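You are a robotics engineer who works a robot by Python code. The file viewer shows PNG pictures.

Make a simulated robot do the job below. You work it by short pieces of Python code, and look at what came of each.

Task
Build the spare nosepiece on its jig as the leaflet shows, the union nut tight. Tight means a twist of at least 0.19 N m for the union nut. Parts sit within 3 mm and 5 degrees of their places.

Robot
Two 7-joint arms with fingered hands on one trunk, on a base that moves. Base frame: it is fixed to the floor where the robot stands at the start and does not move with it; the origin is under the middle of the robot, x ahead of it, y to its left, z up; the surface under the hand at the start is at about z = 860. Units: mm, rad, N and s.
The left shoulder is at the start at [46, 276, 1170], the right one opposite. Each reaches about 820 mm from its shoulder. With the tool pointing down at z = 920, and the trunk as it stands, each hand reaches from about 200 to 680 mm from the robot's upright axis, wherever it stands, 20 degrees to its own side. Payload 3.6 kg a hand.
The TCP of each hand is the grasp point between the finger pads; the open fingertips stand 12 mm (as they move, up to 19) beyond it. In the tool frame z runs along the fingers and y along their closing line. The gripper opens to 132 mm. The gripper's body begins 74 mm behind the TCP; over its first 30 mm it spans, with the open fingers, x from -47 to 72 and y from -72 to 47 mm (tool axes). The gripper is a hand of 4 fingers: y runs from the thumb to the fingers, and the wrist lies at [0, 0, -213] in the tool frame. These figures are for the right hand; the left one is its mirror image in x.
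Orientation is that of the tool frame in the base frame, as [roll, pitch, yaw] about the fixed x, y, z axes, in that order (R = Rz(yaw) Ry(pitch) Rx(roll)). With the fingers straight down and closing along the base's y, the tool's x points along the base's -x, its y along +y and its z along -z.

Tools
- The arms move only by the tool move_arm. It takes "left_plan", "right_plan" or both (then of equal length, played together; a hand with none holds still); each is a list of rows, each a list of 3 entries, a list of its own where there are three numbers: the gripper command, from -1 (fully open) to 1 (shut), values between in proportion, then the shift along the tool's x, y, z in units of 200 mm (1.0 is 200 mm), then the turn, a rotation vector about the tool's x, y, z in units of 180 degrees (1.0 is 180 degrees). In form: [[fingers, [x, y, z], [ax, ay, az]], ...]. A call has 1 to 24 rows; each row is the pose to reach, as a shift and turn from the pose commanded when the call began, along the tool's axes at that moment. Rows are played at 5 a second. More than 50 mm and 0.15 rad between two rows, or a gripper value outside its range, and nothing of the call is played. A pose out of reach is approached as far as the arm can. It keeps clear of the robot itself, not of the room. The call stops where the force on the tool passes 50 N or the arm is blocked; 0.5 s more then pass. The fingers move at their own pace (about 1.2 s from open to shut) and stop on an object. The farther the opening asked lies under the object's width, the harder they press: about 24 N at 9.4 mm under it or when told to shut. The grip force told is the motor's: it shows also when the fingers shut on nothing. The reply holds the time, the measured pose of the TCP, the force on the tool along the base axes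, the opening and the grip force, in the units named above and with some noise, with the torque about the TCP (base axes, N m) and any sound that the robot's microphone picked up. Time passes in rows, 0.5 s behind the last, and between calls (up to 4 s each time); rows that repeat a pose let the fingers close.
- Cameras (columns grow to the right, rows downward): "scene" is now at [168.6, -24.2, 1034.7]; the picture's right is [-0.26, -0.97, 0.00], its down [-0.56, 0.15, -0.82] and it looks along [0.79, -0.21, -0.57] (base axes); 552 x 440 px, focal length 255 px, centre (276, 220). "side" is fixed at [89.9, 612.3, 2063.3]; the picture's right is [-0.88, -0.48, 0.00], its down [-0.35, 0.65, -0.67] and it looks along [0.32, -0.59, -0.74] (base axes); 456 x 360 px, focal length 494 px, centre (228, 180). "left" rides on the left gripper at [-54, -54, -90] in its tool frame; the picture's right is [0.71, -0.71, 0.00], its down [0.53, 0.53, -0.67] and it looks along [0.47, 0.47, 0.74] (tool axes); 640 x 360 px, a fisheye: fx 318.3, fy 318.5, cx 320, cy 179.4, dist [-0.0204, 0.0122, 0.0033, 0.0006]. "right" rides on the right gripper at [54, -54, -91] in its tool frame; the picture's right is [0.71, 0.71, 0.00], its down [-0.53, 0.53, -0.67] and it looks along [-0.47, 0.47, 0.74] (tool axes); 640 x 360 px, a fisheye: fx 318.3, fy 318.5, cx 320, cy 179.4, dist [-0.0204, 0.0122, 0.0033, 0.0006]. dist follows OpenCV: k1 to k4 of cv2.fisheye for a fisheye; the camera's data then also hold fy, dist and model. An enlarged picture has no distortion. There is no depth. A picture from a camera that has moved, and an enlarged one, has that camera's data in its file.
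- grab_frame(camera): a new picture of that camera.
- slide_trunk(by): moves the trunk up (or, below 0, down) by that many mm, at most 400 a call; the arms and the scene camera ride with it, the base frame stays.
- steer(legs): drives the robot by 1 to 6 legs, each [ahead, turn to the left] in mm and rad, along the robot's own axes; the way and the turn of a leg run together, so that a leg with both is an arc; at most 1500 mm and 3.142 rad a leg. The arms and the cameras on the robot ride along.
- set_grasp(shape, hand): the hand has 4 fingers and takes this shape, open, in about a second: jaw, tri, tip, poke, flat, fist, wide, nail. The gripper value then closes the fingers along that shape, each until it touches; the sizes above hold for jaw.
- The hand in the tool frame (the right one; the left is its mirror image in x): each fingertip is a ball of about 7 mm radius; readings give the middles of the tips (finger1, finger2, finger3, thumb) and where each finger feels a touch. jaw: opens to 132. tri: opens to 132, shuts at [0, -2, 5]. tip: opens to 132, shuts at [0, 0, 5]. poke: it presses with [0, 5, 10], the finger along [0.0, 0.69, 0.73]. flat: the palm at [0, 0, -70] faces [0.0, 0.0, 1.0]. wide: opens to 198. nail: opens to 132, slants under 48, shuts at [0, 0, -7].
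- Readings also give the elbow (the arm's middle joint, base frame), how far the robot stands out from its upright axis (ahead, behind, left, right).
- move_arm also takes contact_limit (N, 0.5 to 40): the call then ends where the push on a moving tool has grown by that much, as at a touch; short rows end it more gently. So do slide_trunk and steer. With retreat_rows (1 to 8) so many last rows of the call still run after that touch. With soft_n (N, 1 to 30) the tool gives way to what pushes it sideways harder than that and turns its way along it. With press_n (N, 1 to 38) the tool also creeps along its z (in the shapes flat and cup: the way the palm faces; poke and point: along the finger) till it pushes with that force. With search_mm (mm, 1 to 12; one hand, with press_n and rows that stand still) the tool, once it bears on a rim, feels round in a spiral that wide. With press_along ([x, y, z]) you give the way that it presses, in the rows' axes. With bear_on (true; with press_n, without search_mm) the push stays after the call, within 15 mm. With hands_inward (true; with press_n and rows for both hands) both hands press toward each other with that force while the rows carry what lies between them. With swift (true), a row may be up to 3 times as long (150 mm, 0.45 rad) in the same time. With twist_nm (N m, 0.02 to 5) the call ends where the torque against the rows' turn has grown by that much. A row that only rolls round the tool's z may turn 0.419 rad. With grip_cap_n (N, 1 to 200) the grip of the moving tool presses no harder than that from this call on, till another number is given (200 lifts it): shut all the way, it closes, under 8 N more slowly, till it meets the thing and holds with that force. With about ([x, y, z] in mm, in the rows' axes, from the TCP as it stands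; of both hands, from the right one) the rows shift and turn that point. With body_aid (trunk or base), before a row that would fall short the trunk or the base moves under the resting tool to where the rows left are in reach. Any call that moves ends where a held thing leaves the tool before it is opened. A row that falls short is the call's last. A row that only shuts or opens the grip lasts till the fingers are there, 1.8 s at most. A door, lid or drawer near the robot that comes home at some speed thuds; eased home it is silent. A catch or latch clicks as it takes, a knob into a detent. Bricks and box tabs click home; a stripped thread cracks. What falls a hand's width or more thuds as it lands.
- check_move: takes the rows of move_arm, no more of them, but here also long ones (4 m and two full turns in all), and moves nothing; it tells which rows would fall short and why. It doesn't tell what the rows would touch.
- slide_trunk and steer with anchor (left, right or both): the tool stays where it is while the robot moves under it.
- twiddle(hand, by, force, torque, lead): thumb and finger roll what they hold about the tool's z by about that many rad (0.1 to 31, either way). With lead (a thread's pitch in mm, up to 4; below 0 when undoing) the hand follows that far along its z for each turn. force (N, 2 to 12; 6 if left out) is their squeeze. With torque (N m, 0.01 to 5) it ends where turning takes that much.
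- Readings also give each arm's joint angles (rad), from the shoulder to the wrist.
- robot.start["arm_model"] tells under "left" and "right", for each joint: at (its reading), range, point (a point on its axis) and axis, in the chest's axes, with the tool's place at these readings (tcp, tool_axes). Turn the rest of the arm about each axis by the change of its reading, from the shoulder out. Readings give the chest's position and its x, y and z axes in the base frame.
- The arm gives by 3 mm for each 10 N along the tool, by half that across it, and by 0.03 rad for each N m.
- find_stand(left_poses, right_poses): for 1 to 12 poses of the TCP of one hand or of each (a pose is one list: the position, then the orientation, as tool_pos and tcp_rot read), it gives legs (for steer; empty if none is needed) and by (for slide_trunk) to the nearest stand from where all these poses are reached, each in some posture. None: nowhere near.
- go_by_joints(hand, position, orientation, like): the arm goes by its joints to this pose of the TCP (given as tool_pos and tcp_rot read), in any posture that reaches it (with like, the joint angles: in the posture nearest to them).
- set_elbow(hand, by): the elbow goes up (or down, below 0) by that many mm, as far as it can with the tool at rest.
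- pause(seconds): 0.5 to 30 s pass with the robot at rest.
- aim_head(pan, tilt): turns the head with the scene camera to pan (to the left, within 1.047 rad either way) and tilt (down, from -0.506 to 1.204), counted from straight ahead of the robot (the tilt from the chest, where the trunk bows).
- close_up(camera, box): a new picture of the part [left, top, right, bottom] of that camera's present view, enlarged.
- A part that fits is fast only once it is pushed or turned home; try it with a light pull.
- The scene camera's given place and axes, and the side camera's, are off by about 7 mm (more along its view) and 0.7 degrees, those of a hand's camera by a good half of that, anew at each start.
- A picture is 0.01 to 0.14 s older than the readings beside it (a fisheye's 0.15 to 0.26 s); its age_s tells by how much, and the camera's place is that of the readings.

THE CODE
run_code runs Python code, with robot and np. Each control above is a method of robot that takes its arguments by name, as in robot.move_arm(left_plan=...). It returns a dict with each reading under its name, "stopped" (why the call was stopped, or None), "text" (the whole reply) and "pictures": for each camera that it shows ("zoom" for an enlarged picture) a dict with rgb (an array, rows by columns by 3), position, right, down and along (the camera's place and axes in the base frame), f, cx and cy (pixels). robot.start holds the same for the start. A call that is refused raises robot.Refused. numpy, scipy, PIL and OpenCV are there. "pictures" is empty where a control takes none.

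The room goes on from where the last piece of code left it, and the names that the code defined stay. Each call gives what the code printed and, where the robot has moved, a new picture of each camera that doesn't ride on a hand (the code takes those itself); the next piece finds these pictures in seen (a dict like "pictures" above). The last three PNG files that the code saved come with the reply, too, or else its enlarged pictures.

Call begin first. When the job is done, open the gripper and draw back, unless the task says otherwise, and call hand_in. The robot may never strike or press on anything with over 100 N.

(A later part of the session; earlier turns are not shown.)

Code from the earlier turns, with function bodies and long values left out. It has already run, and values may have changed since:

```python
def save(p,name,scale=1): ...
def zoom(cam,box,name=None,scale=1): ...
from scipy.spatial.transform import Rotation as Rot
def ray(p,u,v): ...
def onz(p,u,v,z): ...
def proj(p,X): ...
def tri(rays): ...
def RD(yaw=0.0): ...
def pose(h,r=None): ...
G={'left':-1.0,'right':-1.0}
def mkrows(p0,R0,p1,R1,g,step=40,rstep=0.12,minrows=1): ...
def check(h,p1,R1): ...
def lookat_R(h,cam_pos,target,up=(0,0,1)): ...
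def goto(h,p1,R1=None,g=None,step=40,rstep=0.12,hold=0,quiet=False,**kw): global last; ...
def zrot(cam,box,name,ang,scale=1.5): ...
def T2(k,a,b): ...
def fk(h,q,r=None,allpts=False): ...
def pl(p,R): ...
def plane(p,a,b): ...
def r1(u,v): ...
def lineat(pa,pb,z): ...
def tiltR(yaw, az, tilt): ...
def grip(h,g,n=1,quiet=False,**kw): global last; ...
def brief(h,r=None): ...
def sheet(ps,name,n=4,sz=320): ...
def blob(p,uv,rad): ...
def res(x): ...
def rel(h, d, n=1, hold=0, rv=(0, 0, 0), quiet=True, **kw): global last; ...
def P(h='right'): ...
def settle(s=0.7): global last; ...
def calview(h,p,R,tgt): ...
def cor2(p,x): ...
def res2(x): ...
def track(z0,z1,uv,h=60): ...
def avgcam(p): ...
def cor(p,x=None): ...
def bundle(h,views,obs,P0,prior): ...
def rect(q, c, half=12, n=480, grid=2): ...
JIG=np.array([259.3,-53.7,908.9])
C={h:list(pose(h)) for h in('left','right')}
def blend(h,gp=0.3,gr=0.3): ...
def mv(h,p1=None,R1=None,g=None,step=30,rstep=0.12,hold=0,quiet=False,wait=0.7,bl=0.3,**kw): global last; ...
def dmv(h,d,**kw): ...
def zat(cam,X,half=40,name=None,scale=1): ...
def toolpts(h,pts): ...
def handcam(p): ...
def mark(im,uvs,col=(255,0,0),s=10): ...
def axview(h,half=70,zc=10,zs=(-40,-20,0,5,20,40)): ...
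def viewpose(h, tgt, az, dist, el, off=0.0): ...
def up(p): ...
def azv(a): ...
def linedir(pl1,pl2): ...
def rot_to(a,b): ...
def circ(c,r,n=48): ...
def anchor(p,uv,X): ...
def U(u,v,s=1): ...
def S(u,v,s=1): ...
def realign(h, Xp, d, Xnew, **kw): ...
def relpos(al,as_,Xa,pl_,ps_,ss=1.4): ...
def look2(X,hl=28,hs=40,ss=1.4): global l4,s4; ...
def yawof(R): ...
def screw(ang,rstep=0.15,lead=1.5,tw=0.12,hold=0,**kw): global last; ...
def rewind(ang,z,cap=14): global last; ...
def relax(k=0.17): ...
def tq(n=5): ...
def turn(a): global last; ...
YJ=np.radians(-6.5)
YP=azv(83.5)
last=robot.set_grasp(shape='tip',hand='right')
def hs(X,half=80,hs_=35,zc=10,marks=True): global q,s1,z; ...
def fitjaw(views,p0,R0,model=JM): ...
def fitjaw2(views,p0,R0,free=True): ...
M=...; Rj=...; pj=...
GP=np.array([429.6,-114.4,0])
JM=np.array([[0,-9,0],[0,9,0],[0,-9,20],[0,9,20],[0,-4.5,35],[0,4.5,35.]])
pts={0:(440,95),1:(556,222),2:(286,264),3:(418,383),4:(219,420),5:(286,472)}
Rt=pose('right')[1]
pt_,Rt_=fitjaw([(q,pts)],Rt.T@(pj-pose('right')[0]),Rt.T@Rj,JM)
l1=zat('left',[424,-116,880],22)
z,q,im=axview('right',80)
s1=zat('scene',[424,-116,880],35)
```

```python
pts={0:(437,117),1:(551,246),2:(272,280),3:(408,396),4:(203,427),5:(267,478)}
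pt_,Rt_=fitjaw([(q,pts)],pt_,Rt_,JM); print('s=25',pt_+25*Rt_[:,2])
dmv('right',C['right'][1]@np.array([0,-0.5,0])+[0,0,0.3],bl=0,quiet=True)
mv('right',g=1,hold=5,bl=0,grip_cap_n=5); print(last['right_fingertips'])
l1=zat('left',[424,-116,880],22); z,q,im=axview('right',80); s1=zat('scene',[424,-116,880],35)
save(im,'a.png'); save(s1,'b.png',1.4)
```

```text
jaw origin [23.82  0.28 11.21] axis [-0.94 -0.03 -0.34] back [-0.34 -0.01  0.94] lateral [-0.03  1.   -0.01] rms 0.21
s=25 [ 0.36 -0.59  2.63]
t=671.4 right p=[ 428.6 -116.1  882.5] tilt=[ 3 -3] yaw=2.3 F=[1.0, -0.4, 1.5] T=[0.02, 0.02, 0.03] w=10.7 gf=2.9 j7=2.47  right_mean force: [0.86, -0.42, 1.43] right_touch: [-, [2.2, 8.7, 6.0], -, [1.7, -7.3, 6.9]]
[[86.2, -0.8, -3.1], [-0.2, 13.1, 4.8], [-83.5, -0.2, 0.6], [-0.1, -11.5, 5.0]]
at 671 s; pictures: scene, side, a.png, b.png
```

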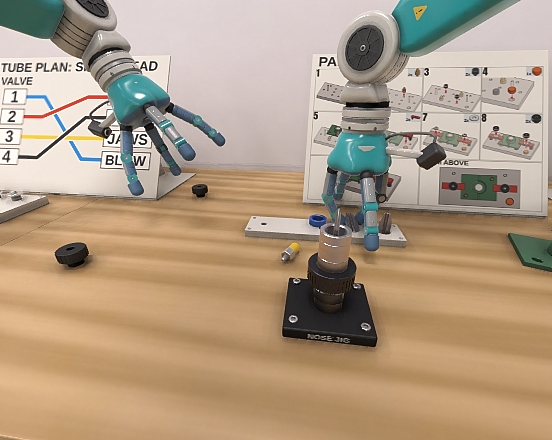

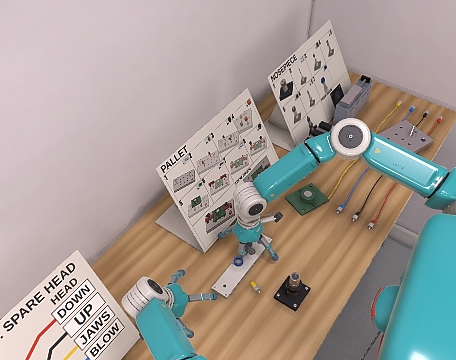

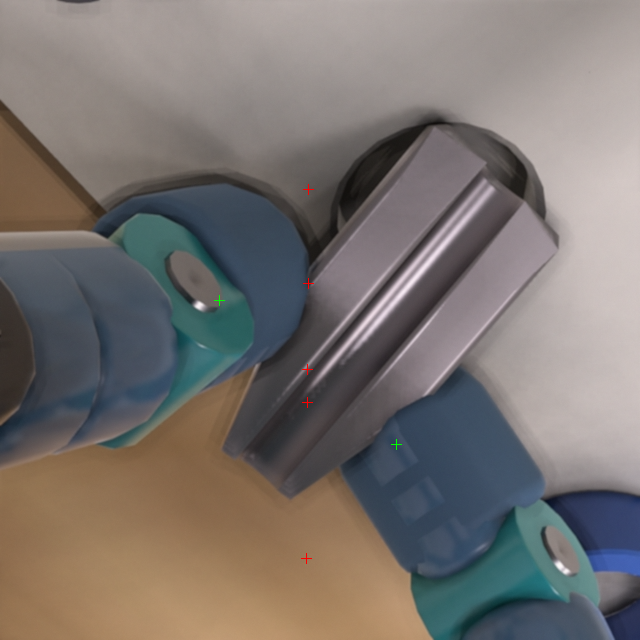

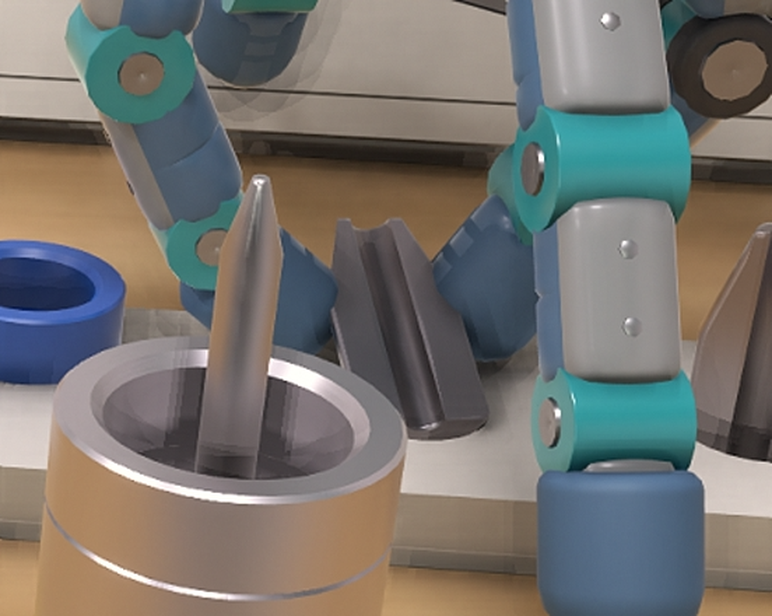

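```python
dmv('right',[0,0,2.5],step=0.5,bl=0,grip_cap_n=6)
for i in range(3):
    settle(1.0); print(last['right_grip_width'],last['right_grasp_force'],last.get('right_touch'),last['right_fingertips'][1::2])
z,q,im=axview('right',80); s1=zat('scene',[424,-116,880],35)
save(im,'a.png'); save(s1,'b.png',1.4)
```

```text
t=673.3 right p=[ 429.5 -116.6  886.4] tilt=[ 3 -3] yaw=2.3 F=[0.7, -0.2, 0.0] T=[-0.02, 0.0, -0.01] w=11.2 gf=3.2 j7=2.471  right_mean force: [0.21, 0.11, -0.06] right_touch: [-, [2.4, 7.8, 3.8], -, [2.1, -6.2, 3.2]]
11.2 3.0 [None, [1.8, 7.3, 4.9], None, [1.3, -8.0, 3.7]] [[-0.2, 13.1, 4.8], [-0.1, -11.5, 5.0]]
11.2 2.7 [None, [2.1, 8.2, 3.8], None, [1.9, -7.1, 4.1]] [[-0.2, 13.1, 4.8], [-0.1, -11.5, 5.0]]
11.2 3.0 [None, [1.9, 8.4, 3.6], None, [2.1, -7.2, 4.1]] [[-0.2, 13.1, 4.8], [-0.3, -11.9, 5.3]]
at 676 s; pictures: scene, side, a.png, b.png
```

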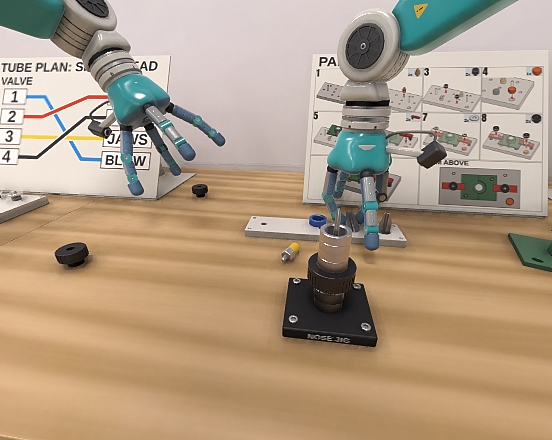

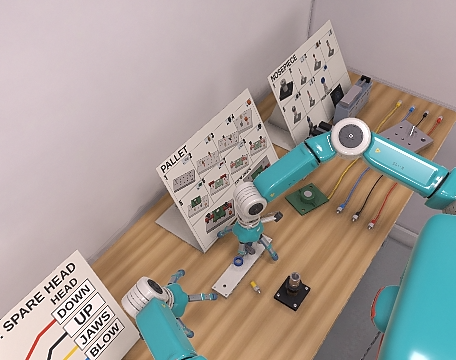

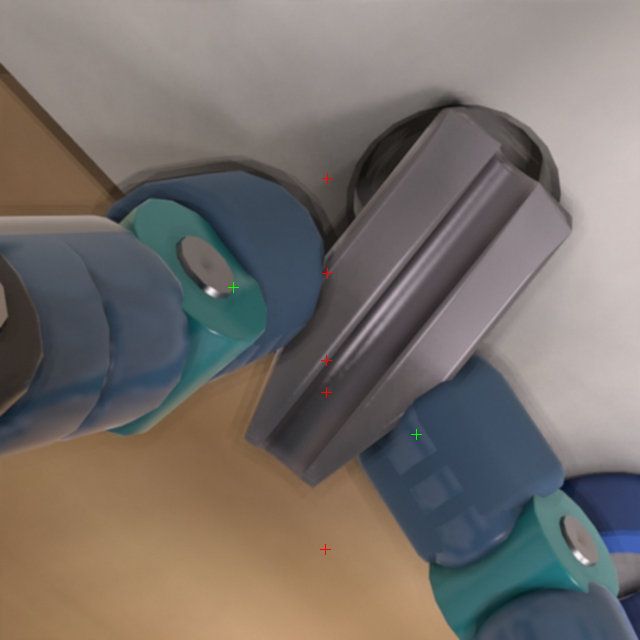

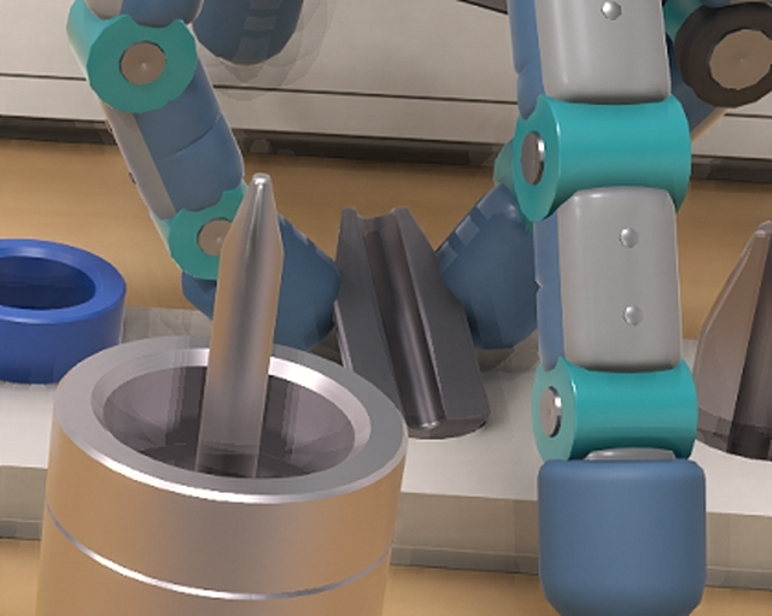

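```python
def v3(X=[420,-116,882]):
    global l1,z,q,s1
    l1=zat('left',X,22); z,q,im=axview('right',80); s1=zat('scene',X,35)
    sheet([up(l1),im,s1['rgb'][:,56:496]],'a.png',3,460)
dmv('right',[-3,0,4],step=0.5,bl=0)
v3()
```

```text
t=679.3 right p=[ 425.1 -116.1  889.3] tilt=[ 4 -2] yaw=2.2 F=[-0.8, 0.3, -0.1] T=[-0.03, -0.04, -0.03] w=10.5 gf=2.7 j7=2.482  right_mean force: [-0.22, 0.6, -0.02] right_touch: [-, [1.8, 8.0, 4.2], -, [2.3, -6.3, 4.8]]
at 679 s; pictures: scene, side, a.png
```

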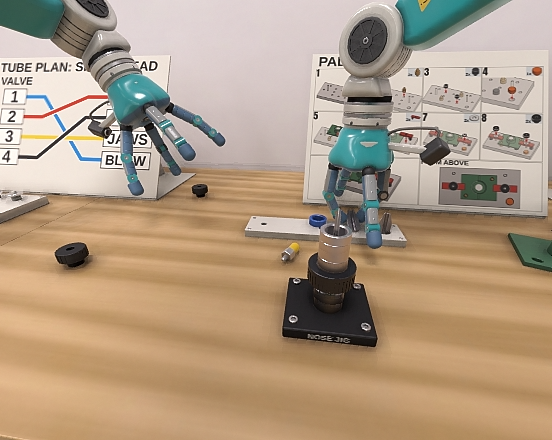

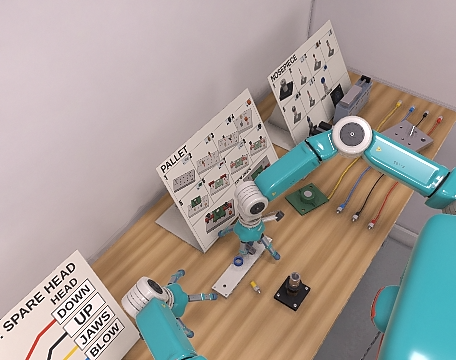

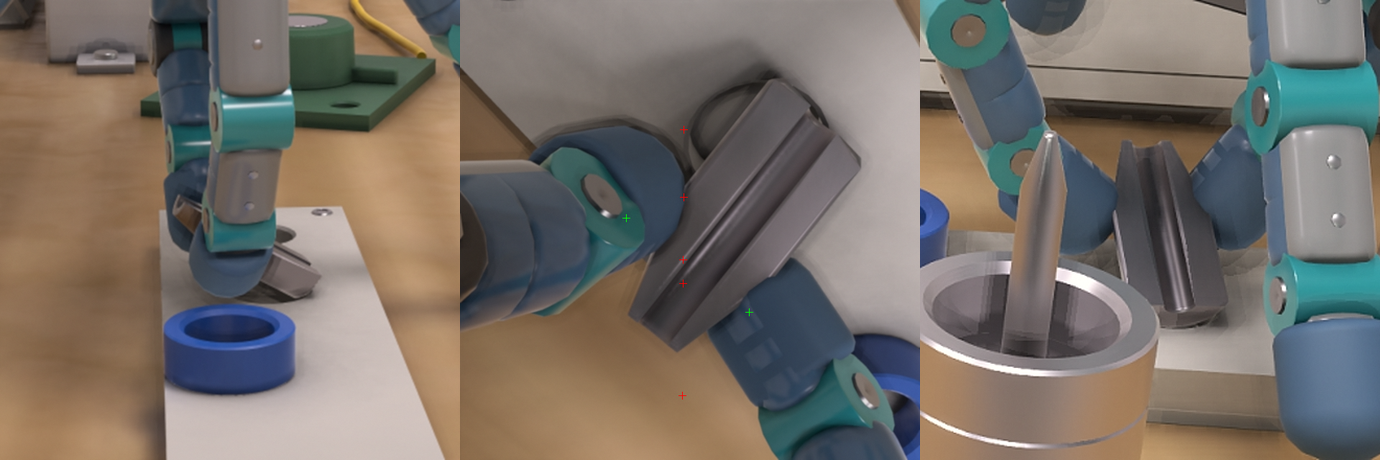

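```python
dmv('right',[-0.3,0,4],step=0.5,bl=0)
mv('right',hold=5,bl=0,grip_cap_n=2)
v3()
```

```text
t=682.1 right p=[ 424.4 -117.7  894.5] tilt=[ 4 -2] yaw=2.2 F=[0.7, -0.7, -0.8] T=[-0.02, -0.01, -0.02] w=10.5 gf=2.7 j7=2.484  right_mean force: [-0.18, -0.06, -0.37] right_touch: [-, [2.5, 7.3, 3.7], -, [1.9, -5.9, 4.2]]
t=684.3 right p=[ 424.4 -117.7  894.5] tilt=[ 4 -2] yaw=2.2 F=[-0.5, 0.6, 0.6] T=[0.0, 0.01, -0.01] w=10.0 gf=1.8 j7=2.484  right_mean force: [0.09, -0.14, -0.15] right_touch: [-, [1.4, 7.8, 5.9], -, [2.1, -7.0, 5.3]]
at 684 s; pictures: scene, side, a.png
```

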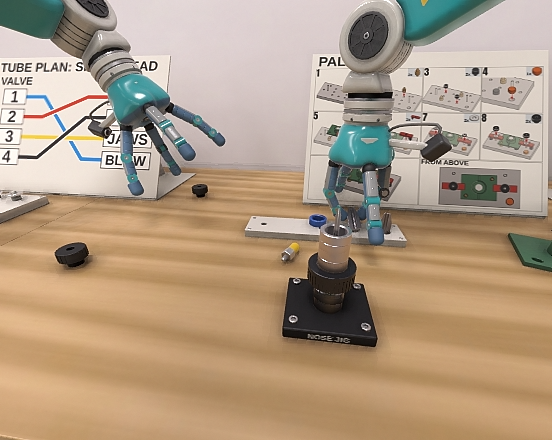

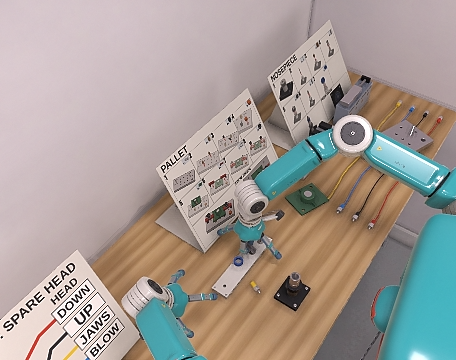

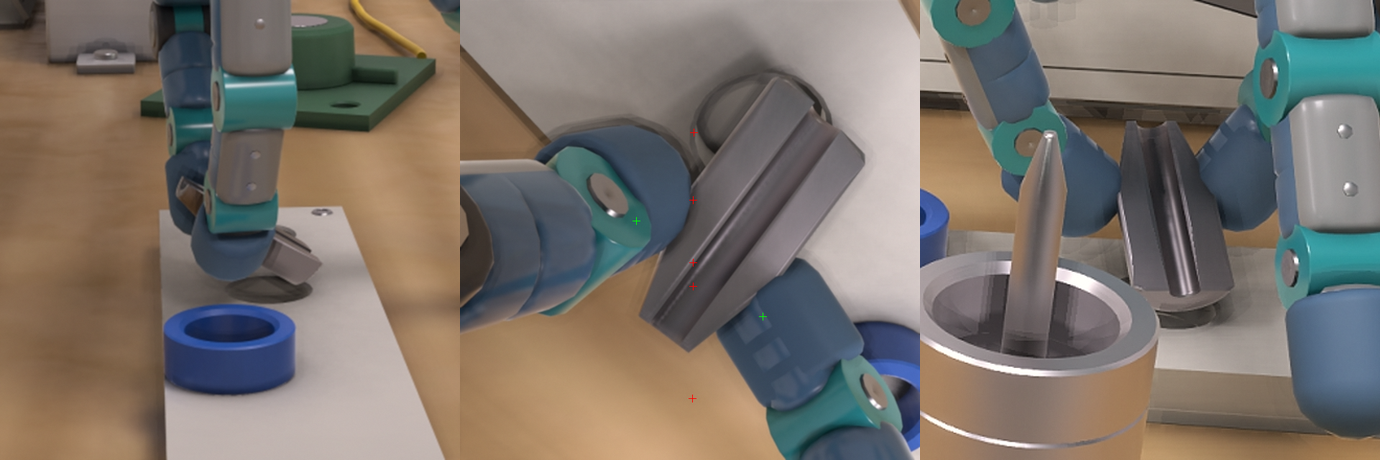

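```python
dmv('right',[2.5,-0.2,-0.5],step=0.5,bl=0,quiet=True)
mv('right',hold=5,bl=0,grip_cap_n=1)
ims=[]
for i in range(4):
    ims.append(up(zat('left',[420,-116,882],22))[160:480,160:480]); settle(2.0); print(last['right_grip_width'],last['right_grasp_force'],last.get('right_touch'))
sheet(ims,'b.png',4,320)
v3()
```

```text
t=688.8 right p=[ 428.3 -116.4  892.8] tilt=[ 5 -1] yaw=2.3 F=[0.3, 0.0, 1.2] T=[-0.02, -0.02, 0.03] w=9.2 gf=0.9 j7=2.473  right_mean force: [0.11, 0.02, 0.15]
9.2 1.0 None
9.2 0.9 None
9.1 0.8 None
9.1 0.8 None
at 697 s; pictures: scene, side, b.png, a.png
```

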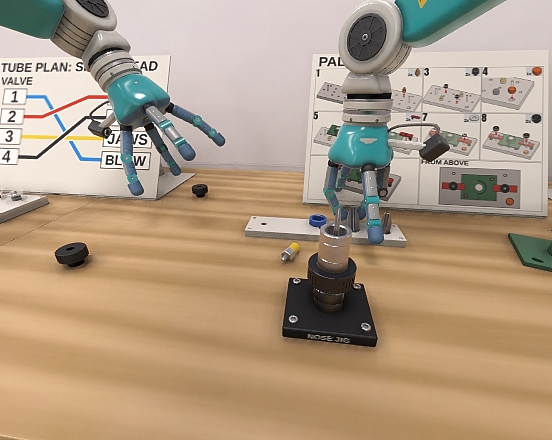

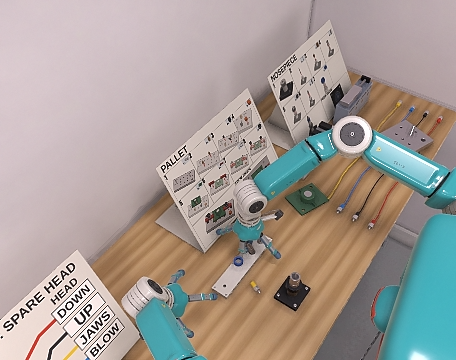

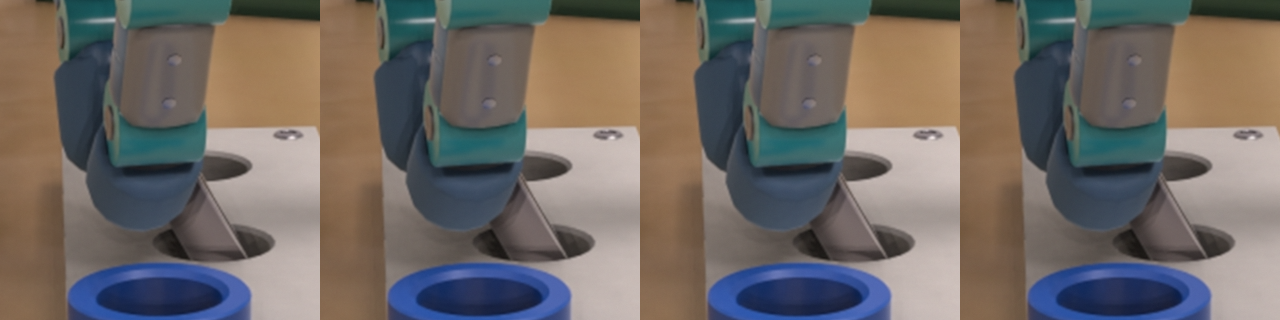

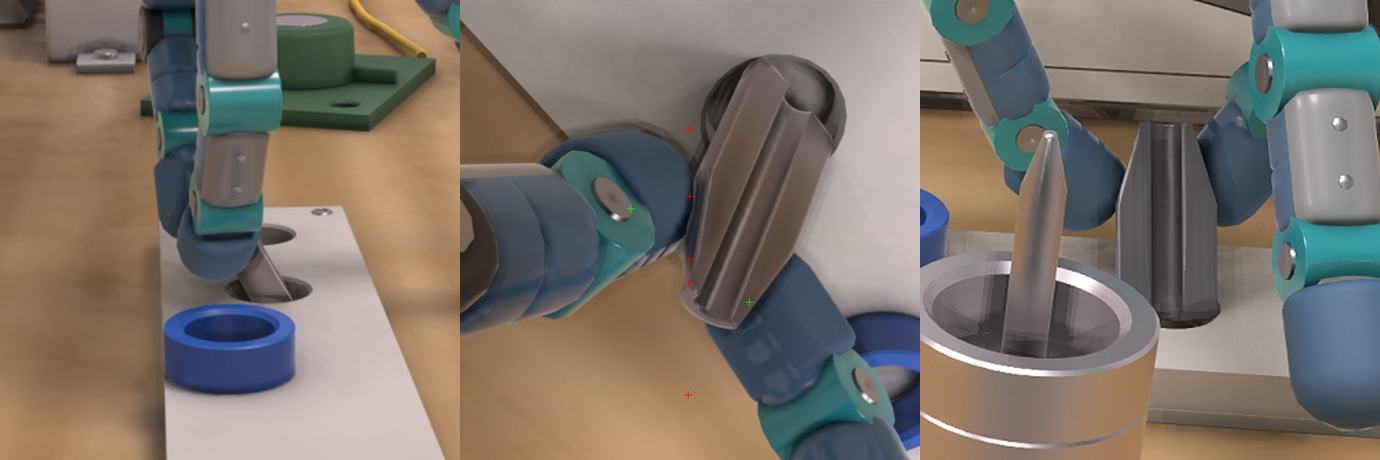

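```python
save(np.hstack([up(l1),z['rgb']]),'a.png'); print(last['right_fingertips'])
```

```text
[[92.3, -0.5, -5.9], [0.4, 11.7, 5.5], [-90.5, -0.3, -5.2], [-0.1, -10.7, 5.9]]
at 697 s; pictures: a.png
```

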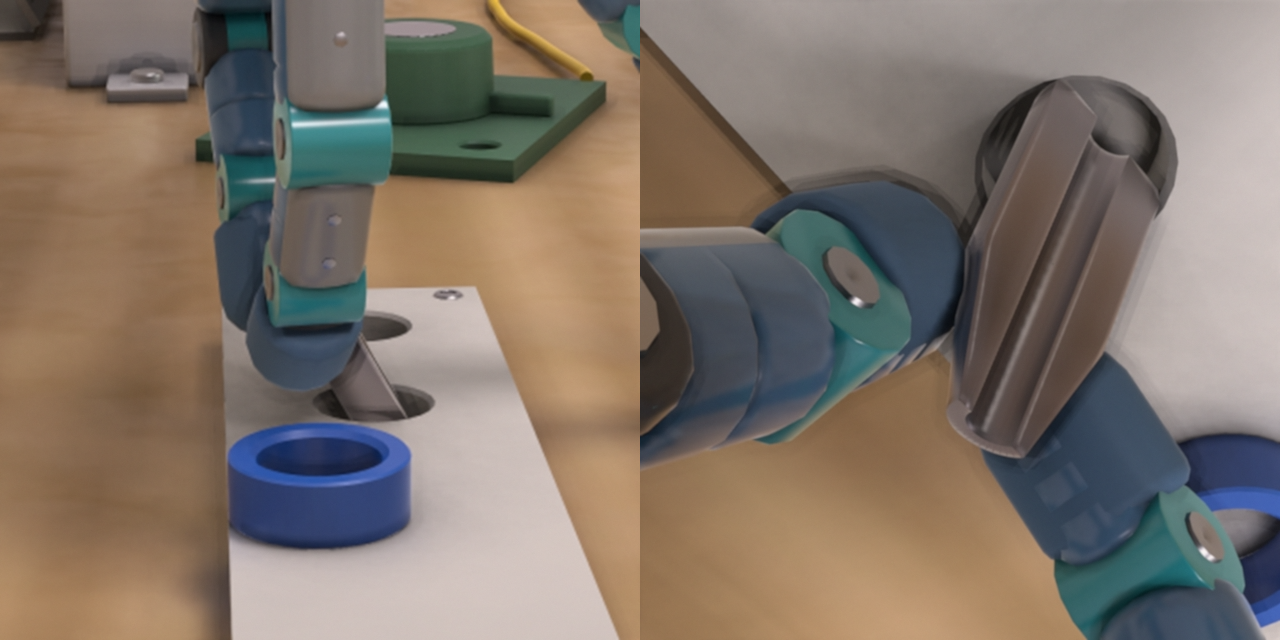

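```python
dmv('right',[-8,0.3,0],step=0.4,bl=0,contact_limit=3)
v3(); save(np.hstack([up(l1),z['rgb']]),'a.png')
```

```text
t=700.0 right p=[ 424.2 -117.1  893.9] tilt=[ 5 -1] yaw=2.3 F=[0.8, 1.0, 0.7] T=[0.0, 0.02, -0.01] w=0.0 gf=0.9 j7=2.487 stopped in row 14 (right hand): the held thing left the tool; the commanded pose is now the measured one
t=700.7 right p=[ 423.7 -116.7  893.2] tilt=[ 5 -1] yaw=2.3 F=[0.4, -0.4, 0.1] T=[-0.03, 0.0, -0.01] w=0.0 gf=1.7 j7=2.489  right_mean force: [0.13, 0.16, 0.19]
at 701 s; pictures: scene, side, a.png
```

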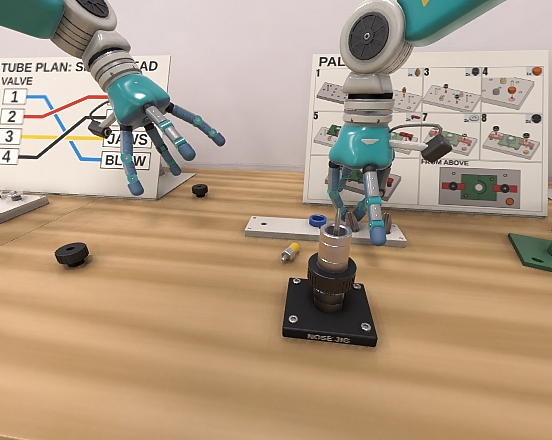

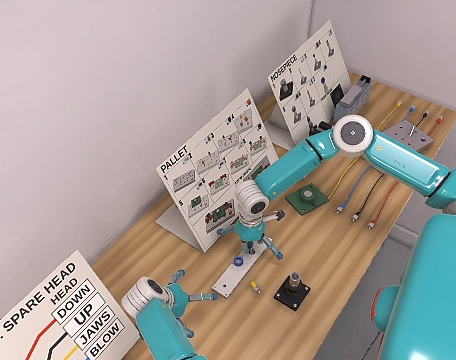

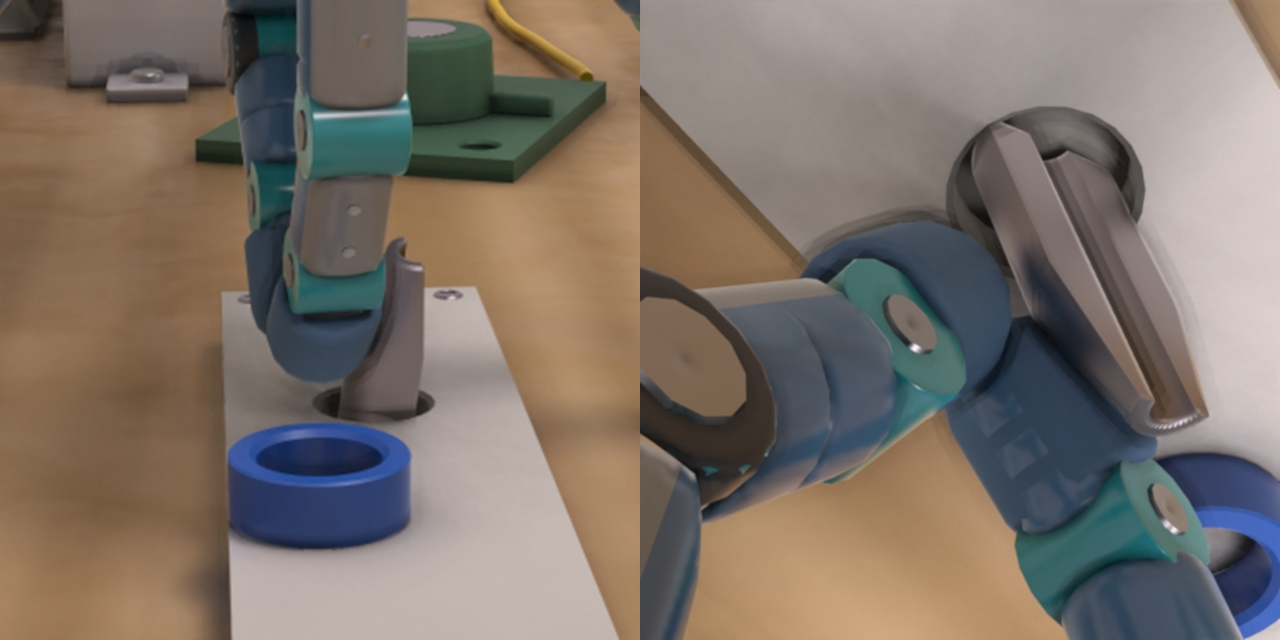

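```python
C['right']=list(pose('right'))
dmv('right',[6,0,3],step=2,bl=0,quiet=True,wait=0)
dmv('right',[0,0,30],step=6,bl=0,quiet=True,wait=0)
mv('right',[413,-116,930],RD(YJ),g=0.4,step=6,grip_cap_n=7)
settle(1.5)
l1=zat('left',[413,-116,882],22); r1_=zat('right',[412,-116,880],55); s1=zat('scene',[413,-116,882],30)
save(np.hstack([up(l1),r1_['rgb']]),'a.png'); save(s1,'b.png',1.4)
```

```text
t=705.2 right p=[ 412.6 -116.8  930.5] tilt=[-2  0] yaw=-6.5 F=[0.2, 0.6, 0.1] T=[0.01, -0.01, 0.03] w=38.9 gf=0.1 j7=2.66  right_mean force: [0.16, -0.01, 0.24]
at 707 s; pictures: scene, side, a.png, b.png
```

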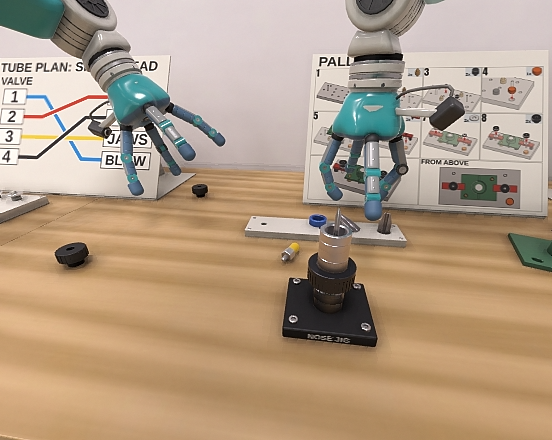

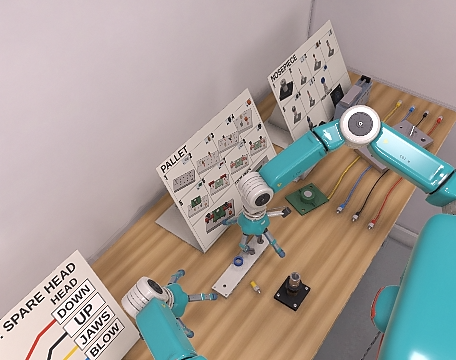

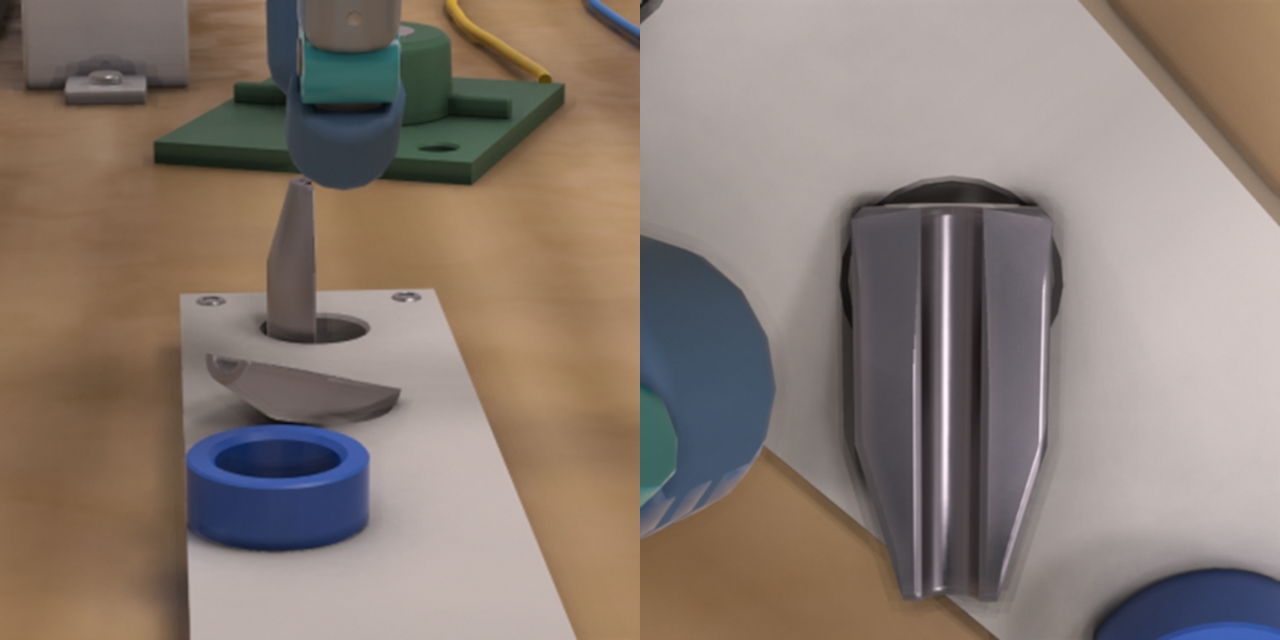

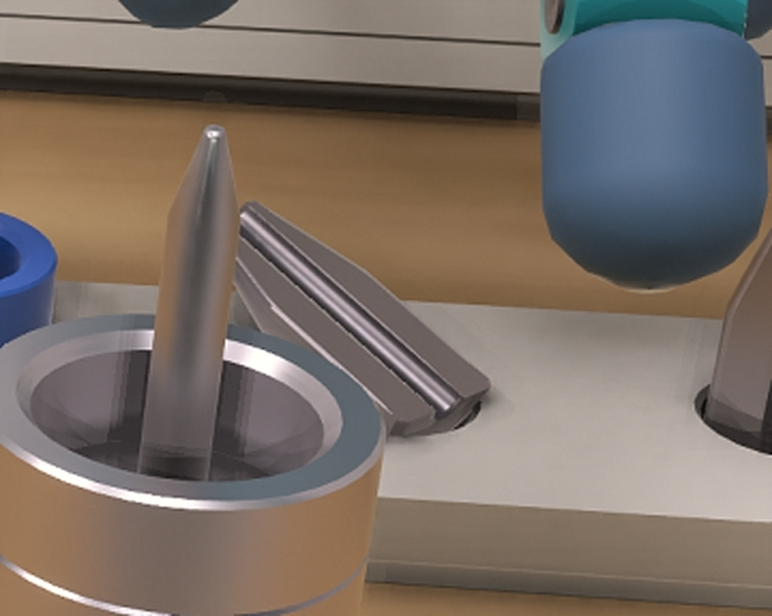

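```python
qr=cor(r1_)
ptsr={0:(211,208),1:(412,208),2:(216,448),3:(407,448),4:(262,598),5:(358,600)}
PK=onz(qr,311,277,870.5); print('pocket',PK)
R0=Rot.from_euler('z',0.67).as_matrix()@Rot.from_euler('y',1.2).as_matrix()
pj,Rj=fitjaw([(qr,ptsr)],[407,-120,873],R0,JM); print(pj+JM@Rj.T)
qs=anchor(s1,S(424,398,1.4),PK); ql=anchor(l1,U(333,403),PK)
print(proj(qs,pj+JM@Rj.T)*1.4, 640-proj(ql,pj+JM@Rj.T))
pj,Rj=fitjaw([(qr,ptsr),(qs,{0:S(491,383,1.4),2:S(365,271,1.4),4:S(252,201,1.4)}),(ql,{3:U(305,372),4:U(207,355),5:U(247,362)})],pj,Rj,JM); print(pj+JM@Rj.T)
print('tilt',np.degrees(np.arccos(Rj[2,2])),'azimuth',np.degrees(np.arctan2(Rj[1,2],Rj[0,2])))
```

```text
pocket [ 411.25 -117.33  870.5 ]
jaw origin [ 404.97 -122.53  874.96] axis [0.73 0.59 0.34] back [ 0.17  0.33 -0.93] lateral [-0.66  0.73  0.14] rms 0.31
[[ 410.94 -129.14  873.67]
 [ 399.   -115.92  876.25]
 [ 425.53 -117.3   880.52]
 [ 413.59 -104.08  883.11]
 [ 433.48 -105.12  886.31]
 [ 427.51  -98.51  887.6 ]]
[[530.37 376.04]
 [446.74 403.87]
 [403.47 267.62]
 [318.22 291.36]
 [291.52 195.1 ]
 [248.38 205.56]] [[321.85 364.19]
 [406.44 369.18]
 [248.96 350.64]
 [334.84 355.43]
 [211.64 340.88]
 [255.04 343.19]]
jaw origin [ 407.66 -120.8   871.29] axis [0.7  0.6  0.38] back [ 0.19  0.36 -0.91] lateral [-0.69  0.71  0.14] rms 1.21
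[[ 413.83 -127.22  869.99]
 [ 401.49 -114.38  872.58]
 [ 427.9  -115.22  877.61]
 [ 415.56 -102.38  880.19]
 [ 435.37 -103.01  883.97]
 [ 429.2   -96.59  885.26]]
tilt 67.61234681621468 azimuth 40.44883190250423
at 707 s; pictures: none, as the robot has not moved
```

```python
pL,RL=viewpose('left',[259.3,-53.7,960],-96.5,330,10)
mv('left',pL,RL,step=20,quiet=True)
ZU=np.array([0,0,1.])
def Rins(th):
    zt=-np.cos(th)*ZU+np.sin(th)*YP; xt=-np.sin(th)*ZU-np.cos(th)*YP
    return np.stack([xt,np.cross(zt,xt),zt],1)
def tcp_for(R,pinch): return np.array(pinch)-R@np.array([0,0.3,5.])
SC=JIG+[0,-0.4,0]
mv('right',[400,-120,1000],RD(np.radians(20)),step=20,g=0.7,quiet=True,wait=0)
mv('right',[300,-110,1030],RD(np.radians(83.5)),step=20,quiet=True,wait=0)
Rn=Rins(np.radians(60))
print(check('right',tcp_for(Rn,SC+3.5*YP+[0,0,110]),Rn))
print(check('right',tcp_for(Rn,SC+3.5*YP+[0,0,57]),Rn))
```

```text
every row is in reach
right fingertips at the last pose, as now bent (base frame): [[252.0, -107.0, 944.0], [243.0, -48.0, 1019.0], [264.0, -14.0, 1109.0], [275.0, -52.0, 1019.0]]
every row is in reach
right fingertips at the last pose, as now bent (base frame): [[252.0, -107.0, 891.0], [243.0, -48.0, 966.0], [264.0, -14.0, 1056.0], [275.0, -52.0, 966.0]]
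at 713 s; pictures: scene, side
```

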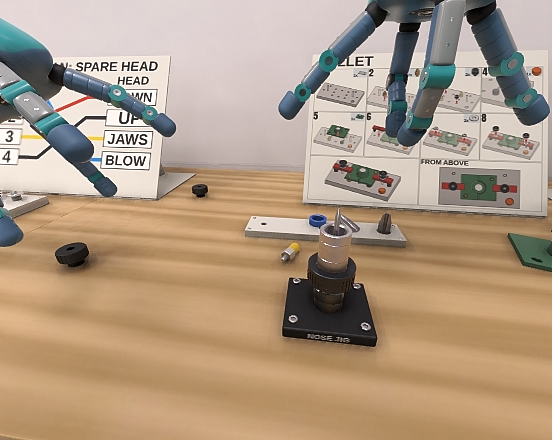

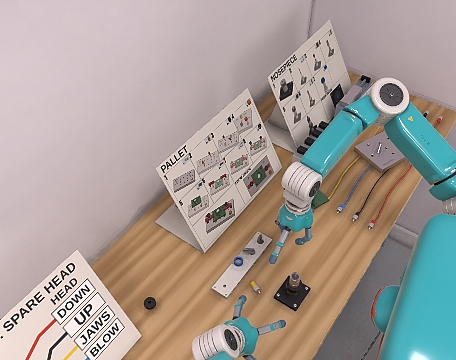

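```python
mv('right',tcp_for(Rins(0),SC+3.5*YP+[0,0,120]),Rins(0),step=20,quiet=True,wait=0)
mv('right',tcp_for(Rn,SC+3.5*YP+[0,0,110]),Rn,step=20,rstep=0.1)
print(last['right_joint angles'],last['right_elbow'])
mv('right',tcp_for(Rn,SC+3.5*YP+[0,0,75]),Rn,step=5,contact_limit=3)
print(last['right_joint angles'],last['right_elbow'])
look2(JIG+[0,0,55],45,75)
z,q,im=axview('right',90); save(im,'b.png')
```

```text
t=718.0 right p=[ 260.1  -54.9 1022.3] tilt=[104 858] yaw=83.2 F=[-0.9, 0.0, 0.3] T=[0.02, 0.02, 0.0] w=20.5 gf=0.0 j7=1.419  right_mean force: [-0.15, 0.08, -0.22]
[1.475, 1.204, -1.513, 2.302, -1.47, 0.255, 1.419] [163.9, -506.7, 1209.3]
t=720.7 right p=[261.  -53.7 986.2] tilt=[ 93 860] yaw=83.8 F=[0.4, 0.6, -0.3] T=[-0.01, -0.02, 0.01] w=20.5 gf=0.0 j7=1.436  right_mean force: [-0.09, -0.06, -0.21]
[1.414, 1.164, -1.569, 2.276, -1.585, 0.204, 1.436] [171.9, -501.5, 1187.1]
at 721 s; pictures: scene, side, a.png, b.png
```

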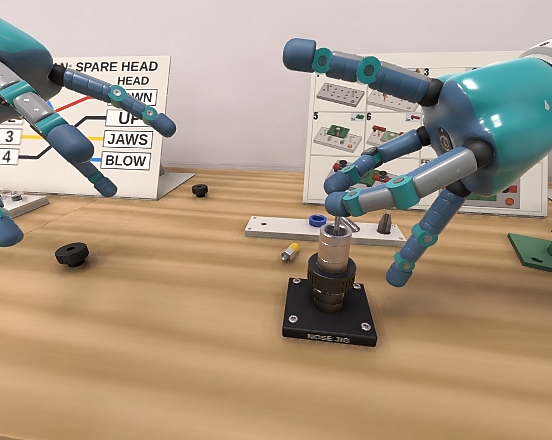

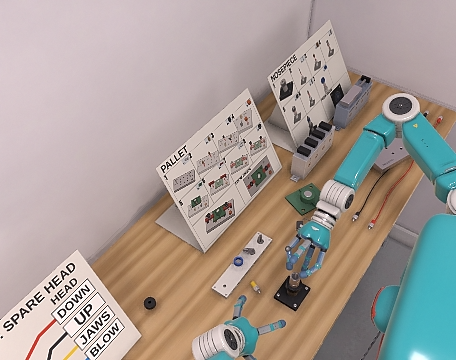

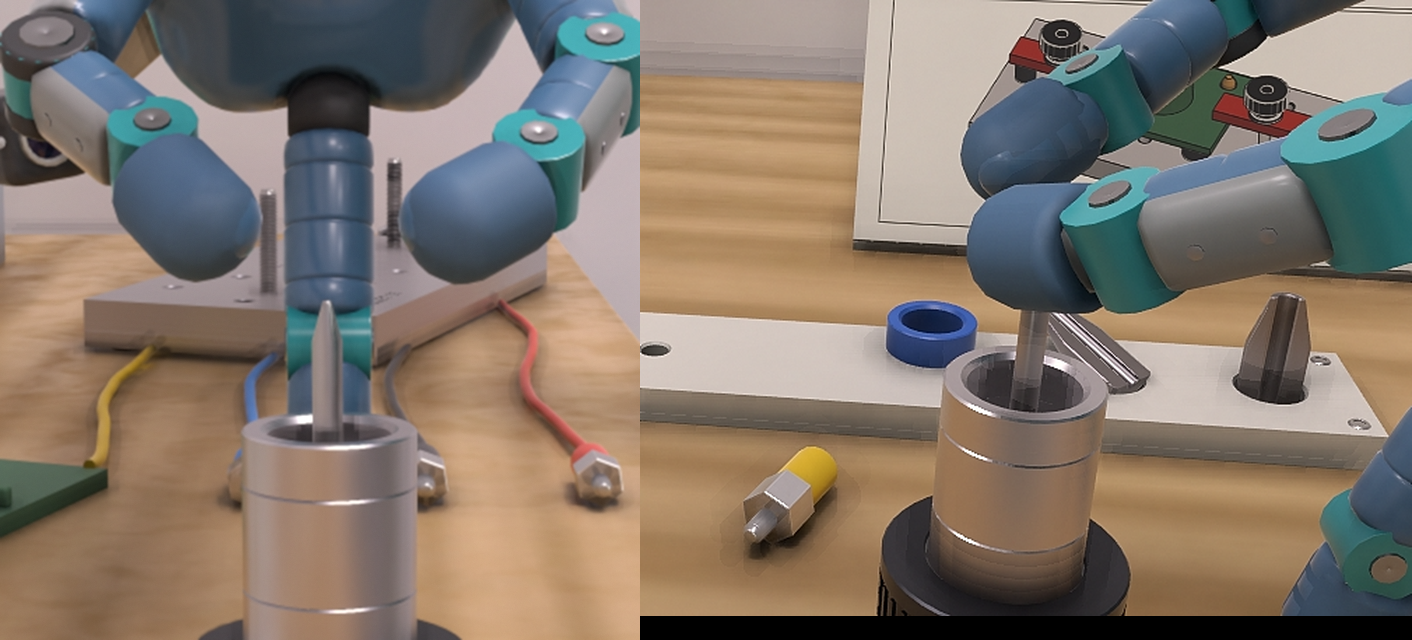

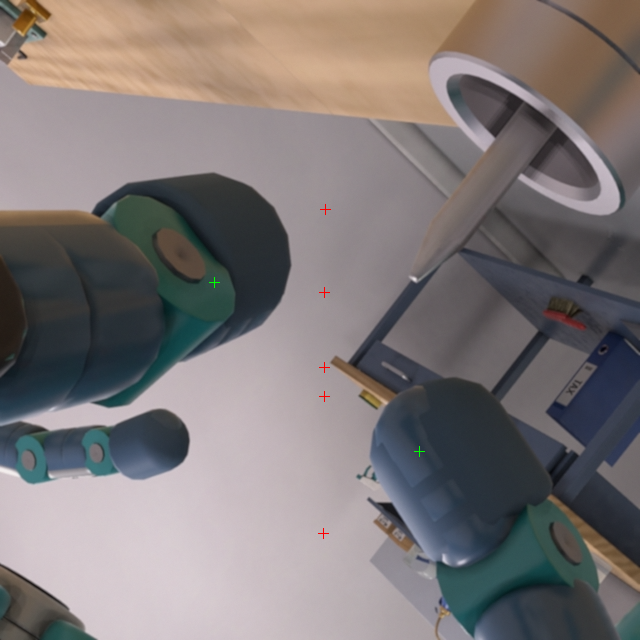

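```python
mv('right',tcp_for(Rn,SC+3.5*YP+[0,0,115]),Rn,step=10,quiet=True,wait=0)
mv('right',tcp_for(Rins(0),SC+3.5*YP+[0,0,120]),Rins(0),step=20,rstep=0.1,quiet=True,wait=0)
Rp=tiltR(np.radians(39),np.radians(219),0.13)
mv('right',[425,-106,1020],RD(np.radians(39)),step=25,quiet=True,wait=0,g=0.62)
GP=np.array([425.2,-106.2,878.2])
mv('right',tcp_for(Rp,GP+[0,0,25]),Rp,step=15,quiet=True)
mv('right',tcp_for(Rp,GP+[0,0,1.5]),Rp,step=1.5,contact_limit=2.5,bl=0)
print(last['right_fingertips'])
z,q,im=axview('right',80); s1=zat('scene',[420,-110,880],35)
save(im,'a.png'); save(s1,'b.png',1.4)
```

```text
t=733.5 right p=[ 425.  -105.6  884.9] tilt=[-101  -84] yaw=38.8 F=[0.4, 0.3, 0.6] T=[0.02, -0.03, -0.02] w=26.0 gf=0.2 j7=1.778  right_mean force: [-0.21, 0.04, 0.16]
[[93.9, -0.2, -7.0], [-0.4, 19.1, 5.4], [-95.8, 0.5, -7.9], [0.0, -19.0, 5.1]]
at 734 s; pictures: scene, side, a.png, b.png
```

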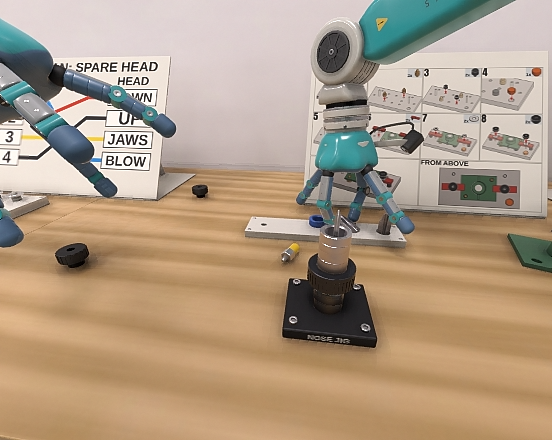

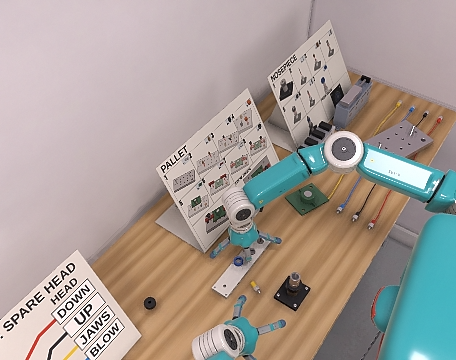

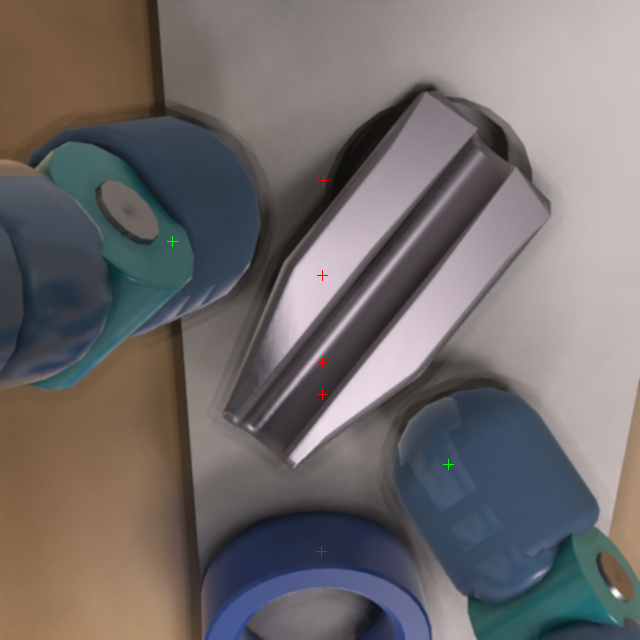

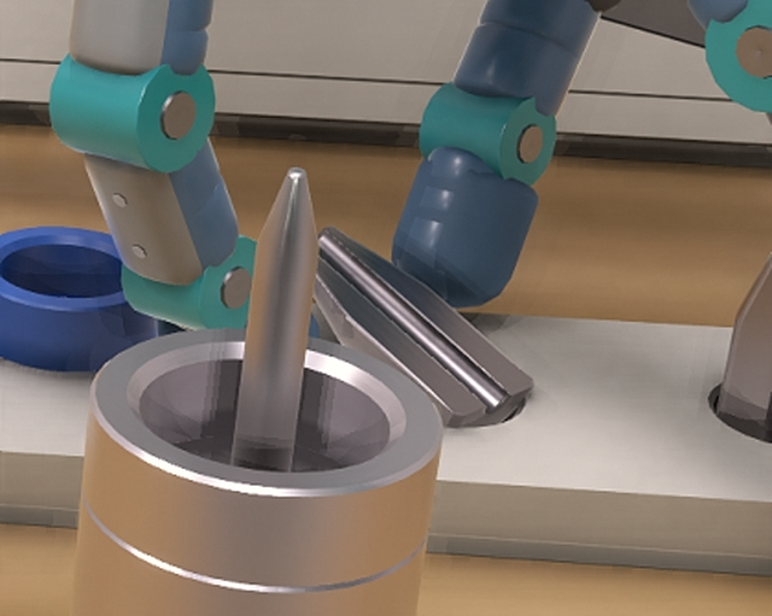

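```python
import inspect
print(JM)
print(pose('right'), C['right'], G)
```

```text
[[ 0.  -9.   0. ]
 [ 0.   9.   0. ]
 [ 0.  -9.  20. ]
 [ 0.   9.  20. ]
 [ 0.  -4.5 35. ]
 [ 0.   4.5 35. ]]
(array([ 425. , -105.6,  884.9]), array([[-0.77, -0.63, -0.1 ],
       [-0.62,  0.78, -0.08],
       [ 0.13, -0.  , -0.99]])) [array([ 425.89, -106.03,  884.66]), array([[-0.77, -0.63, -0.1 ],
       [-0.62,  0.78, -0.08],
       [ 0.13, -0.  , -0.99]])] {'left': -1, 'right': 0.62}
at 734 s; pictures: none, as the robot has not moved
```

```python
settle(0.7)
hs([420,-112,880],80,30)
brief('right'); print(last['right_fingertips'])
```

```text
t=734.2 right p=[ 425.1 -105.7  885. ] tilt=[-101  -84] yaw=38.8 F=[0.6, -0.8, 0.3] T=[0.0, -0.02, 0.02] w=26.0 gf=0.1 j7=1.778  right_mean force: [-0.2, -0.18, -0.08]
[[93.9, -0.2, -7.0], [-0.4, 19.1, 5.4], [-95.8, 0.5, -7.9], [0.0, -19.0, 5.1]]
at 734 s; pictures: scene, side, a.png
```

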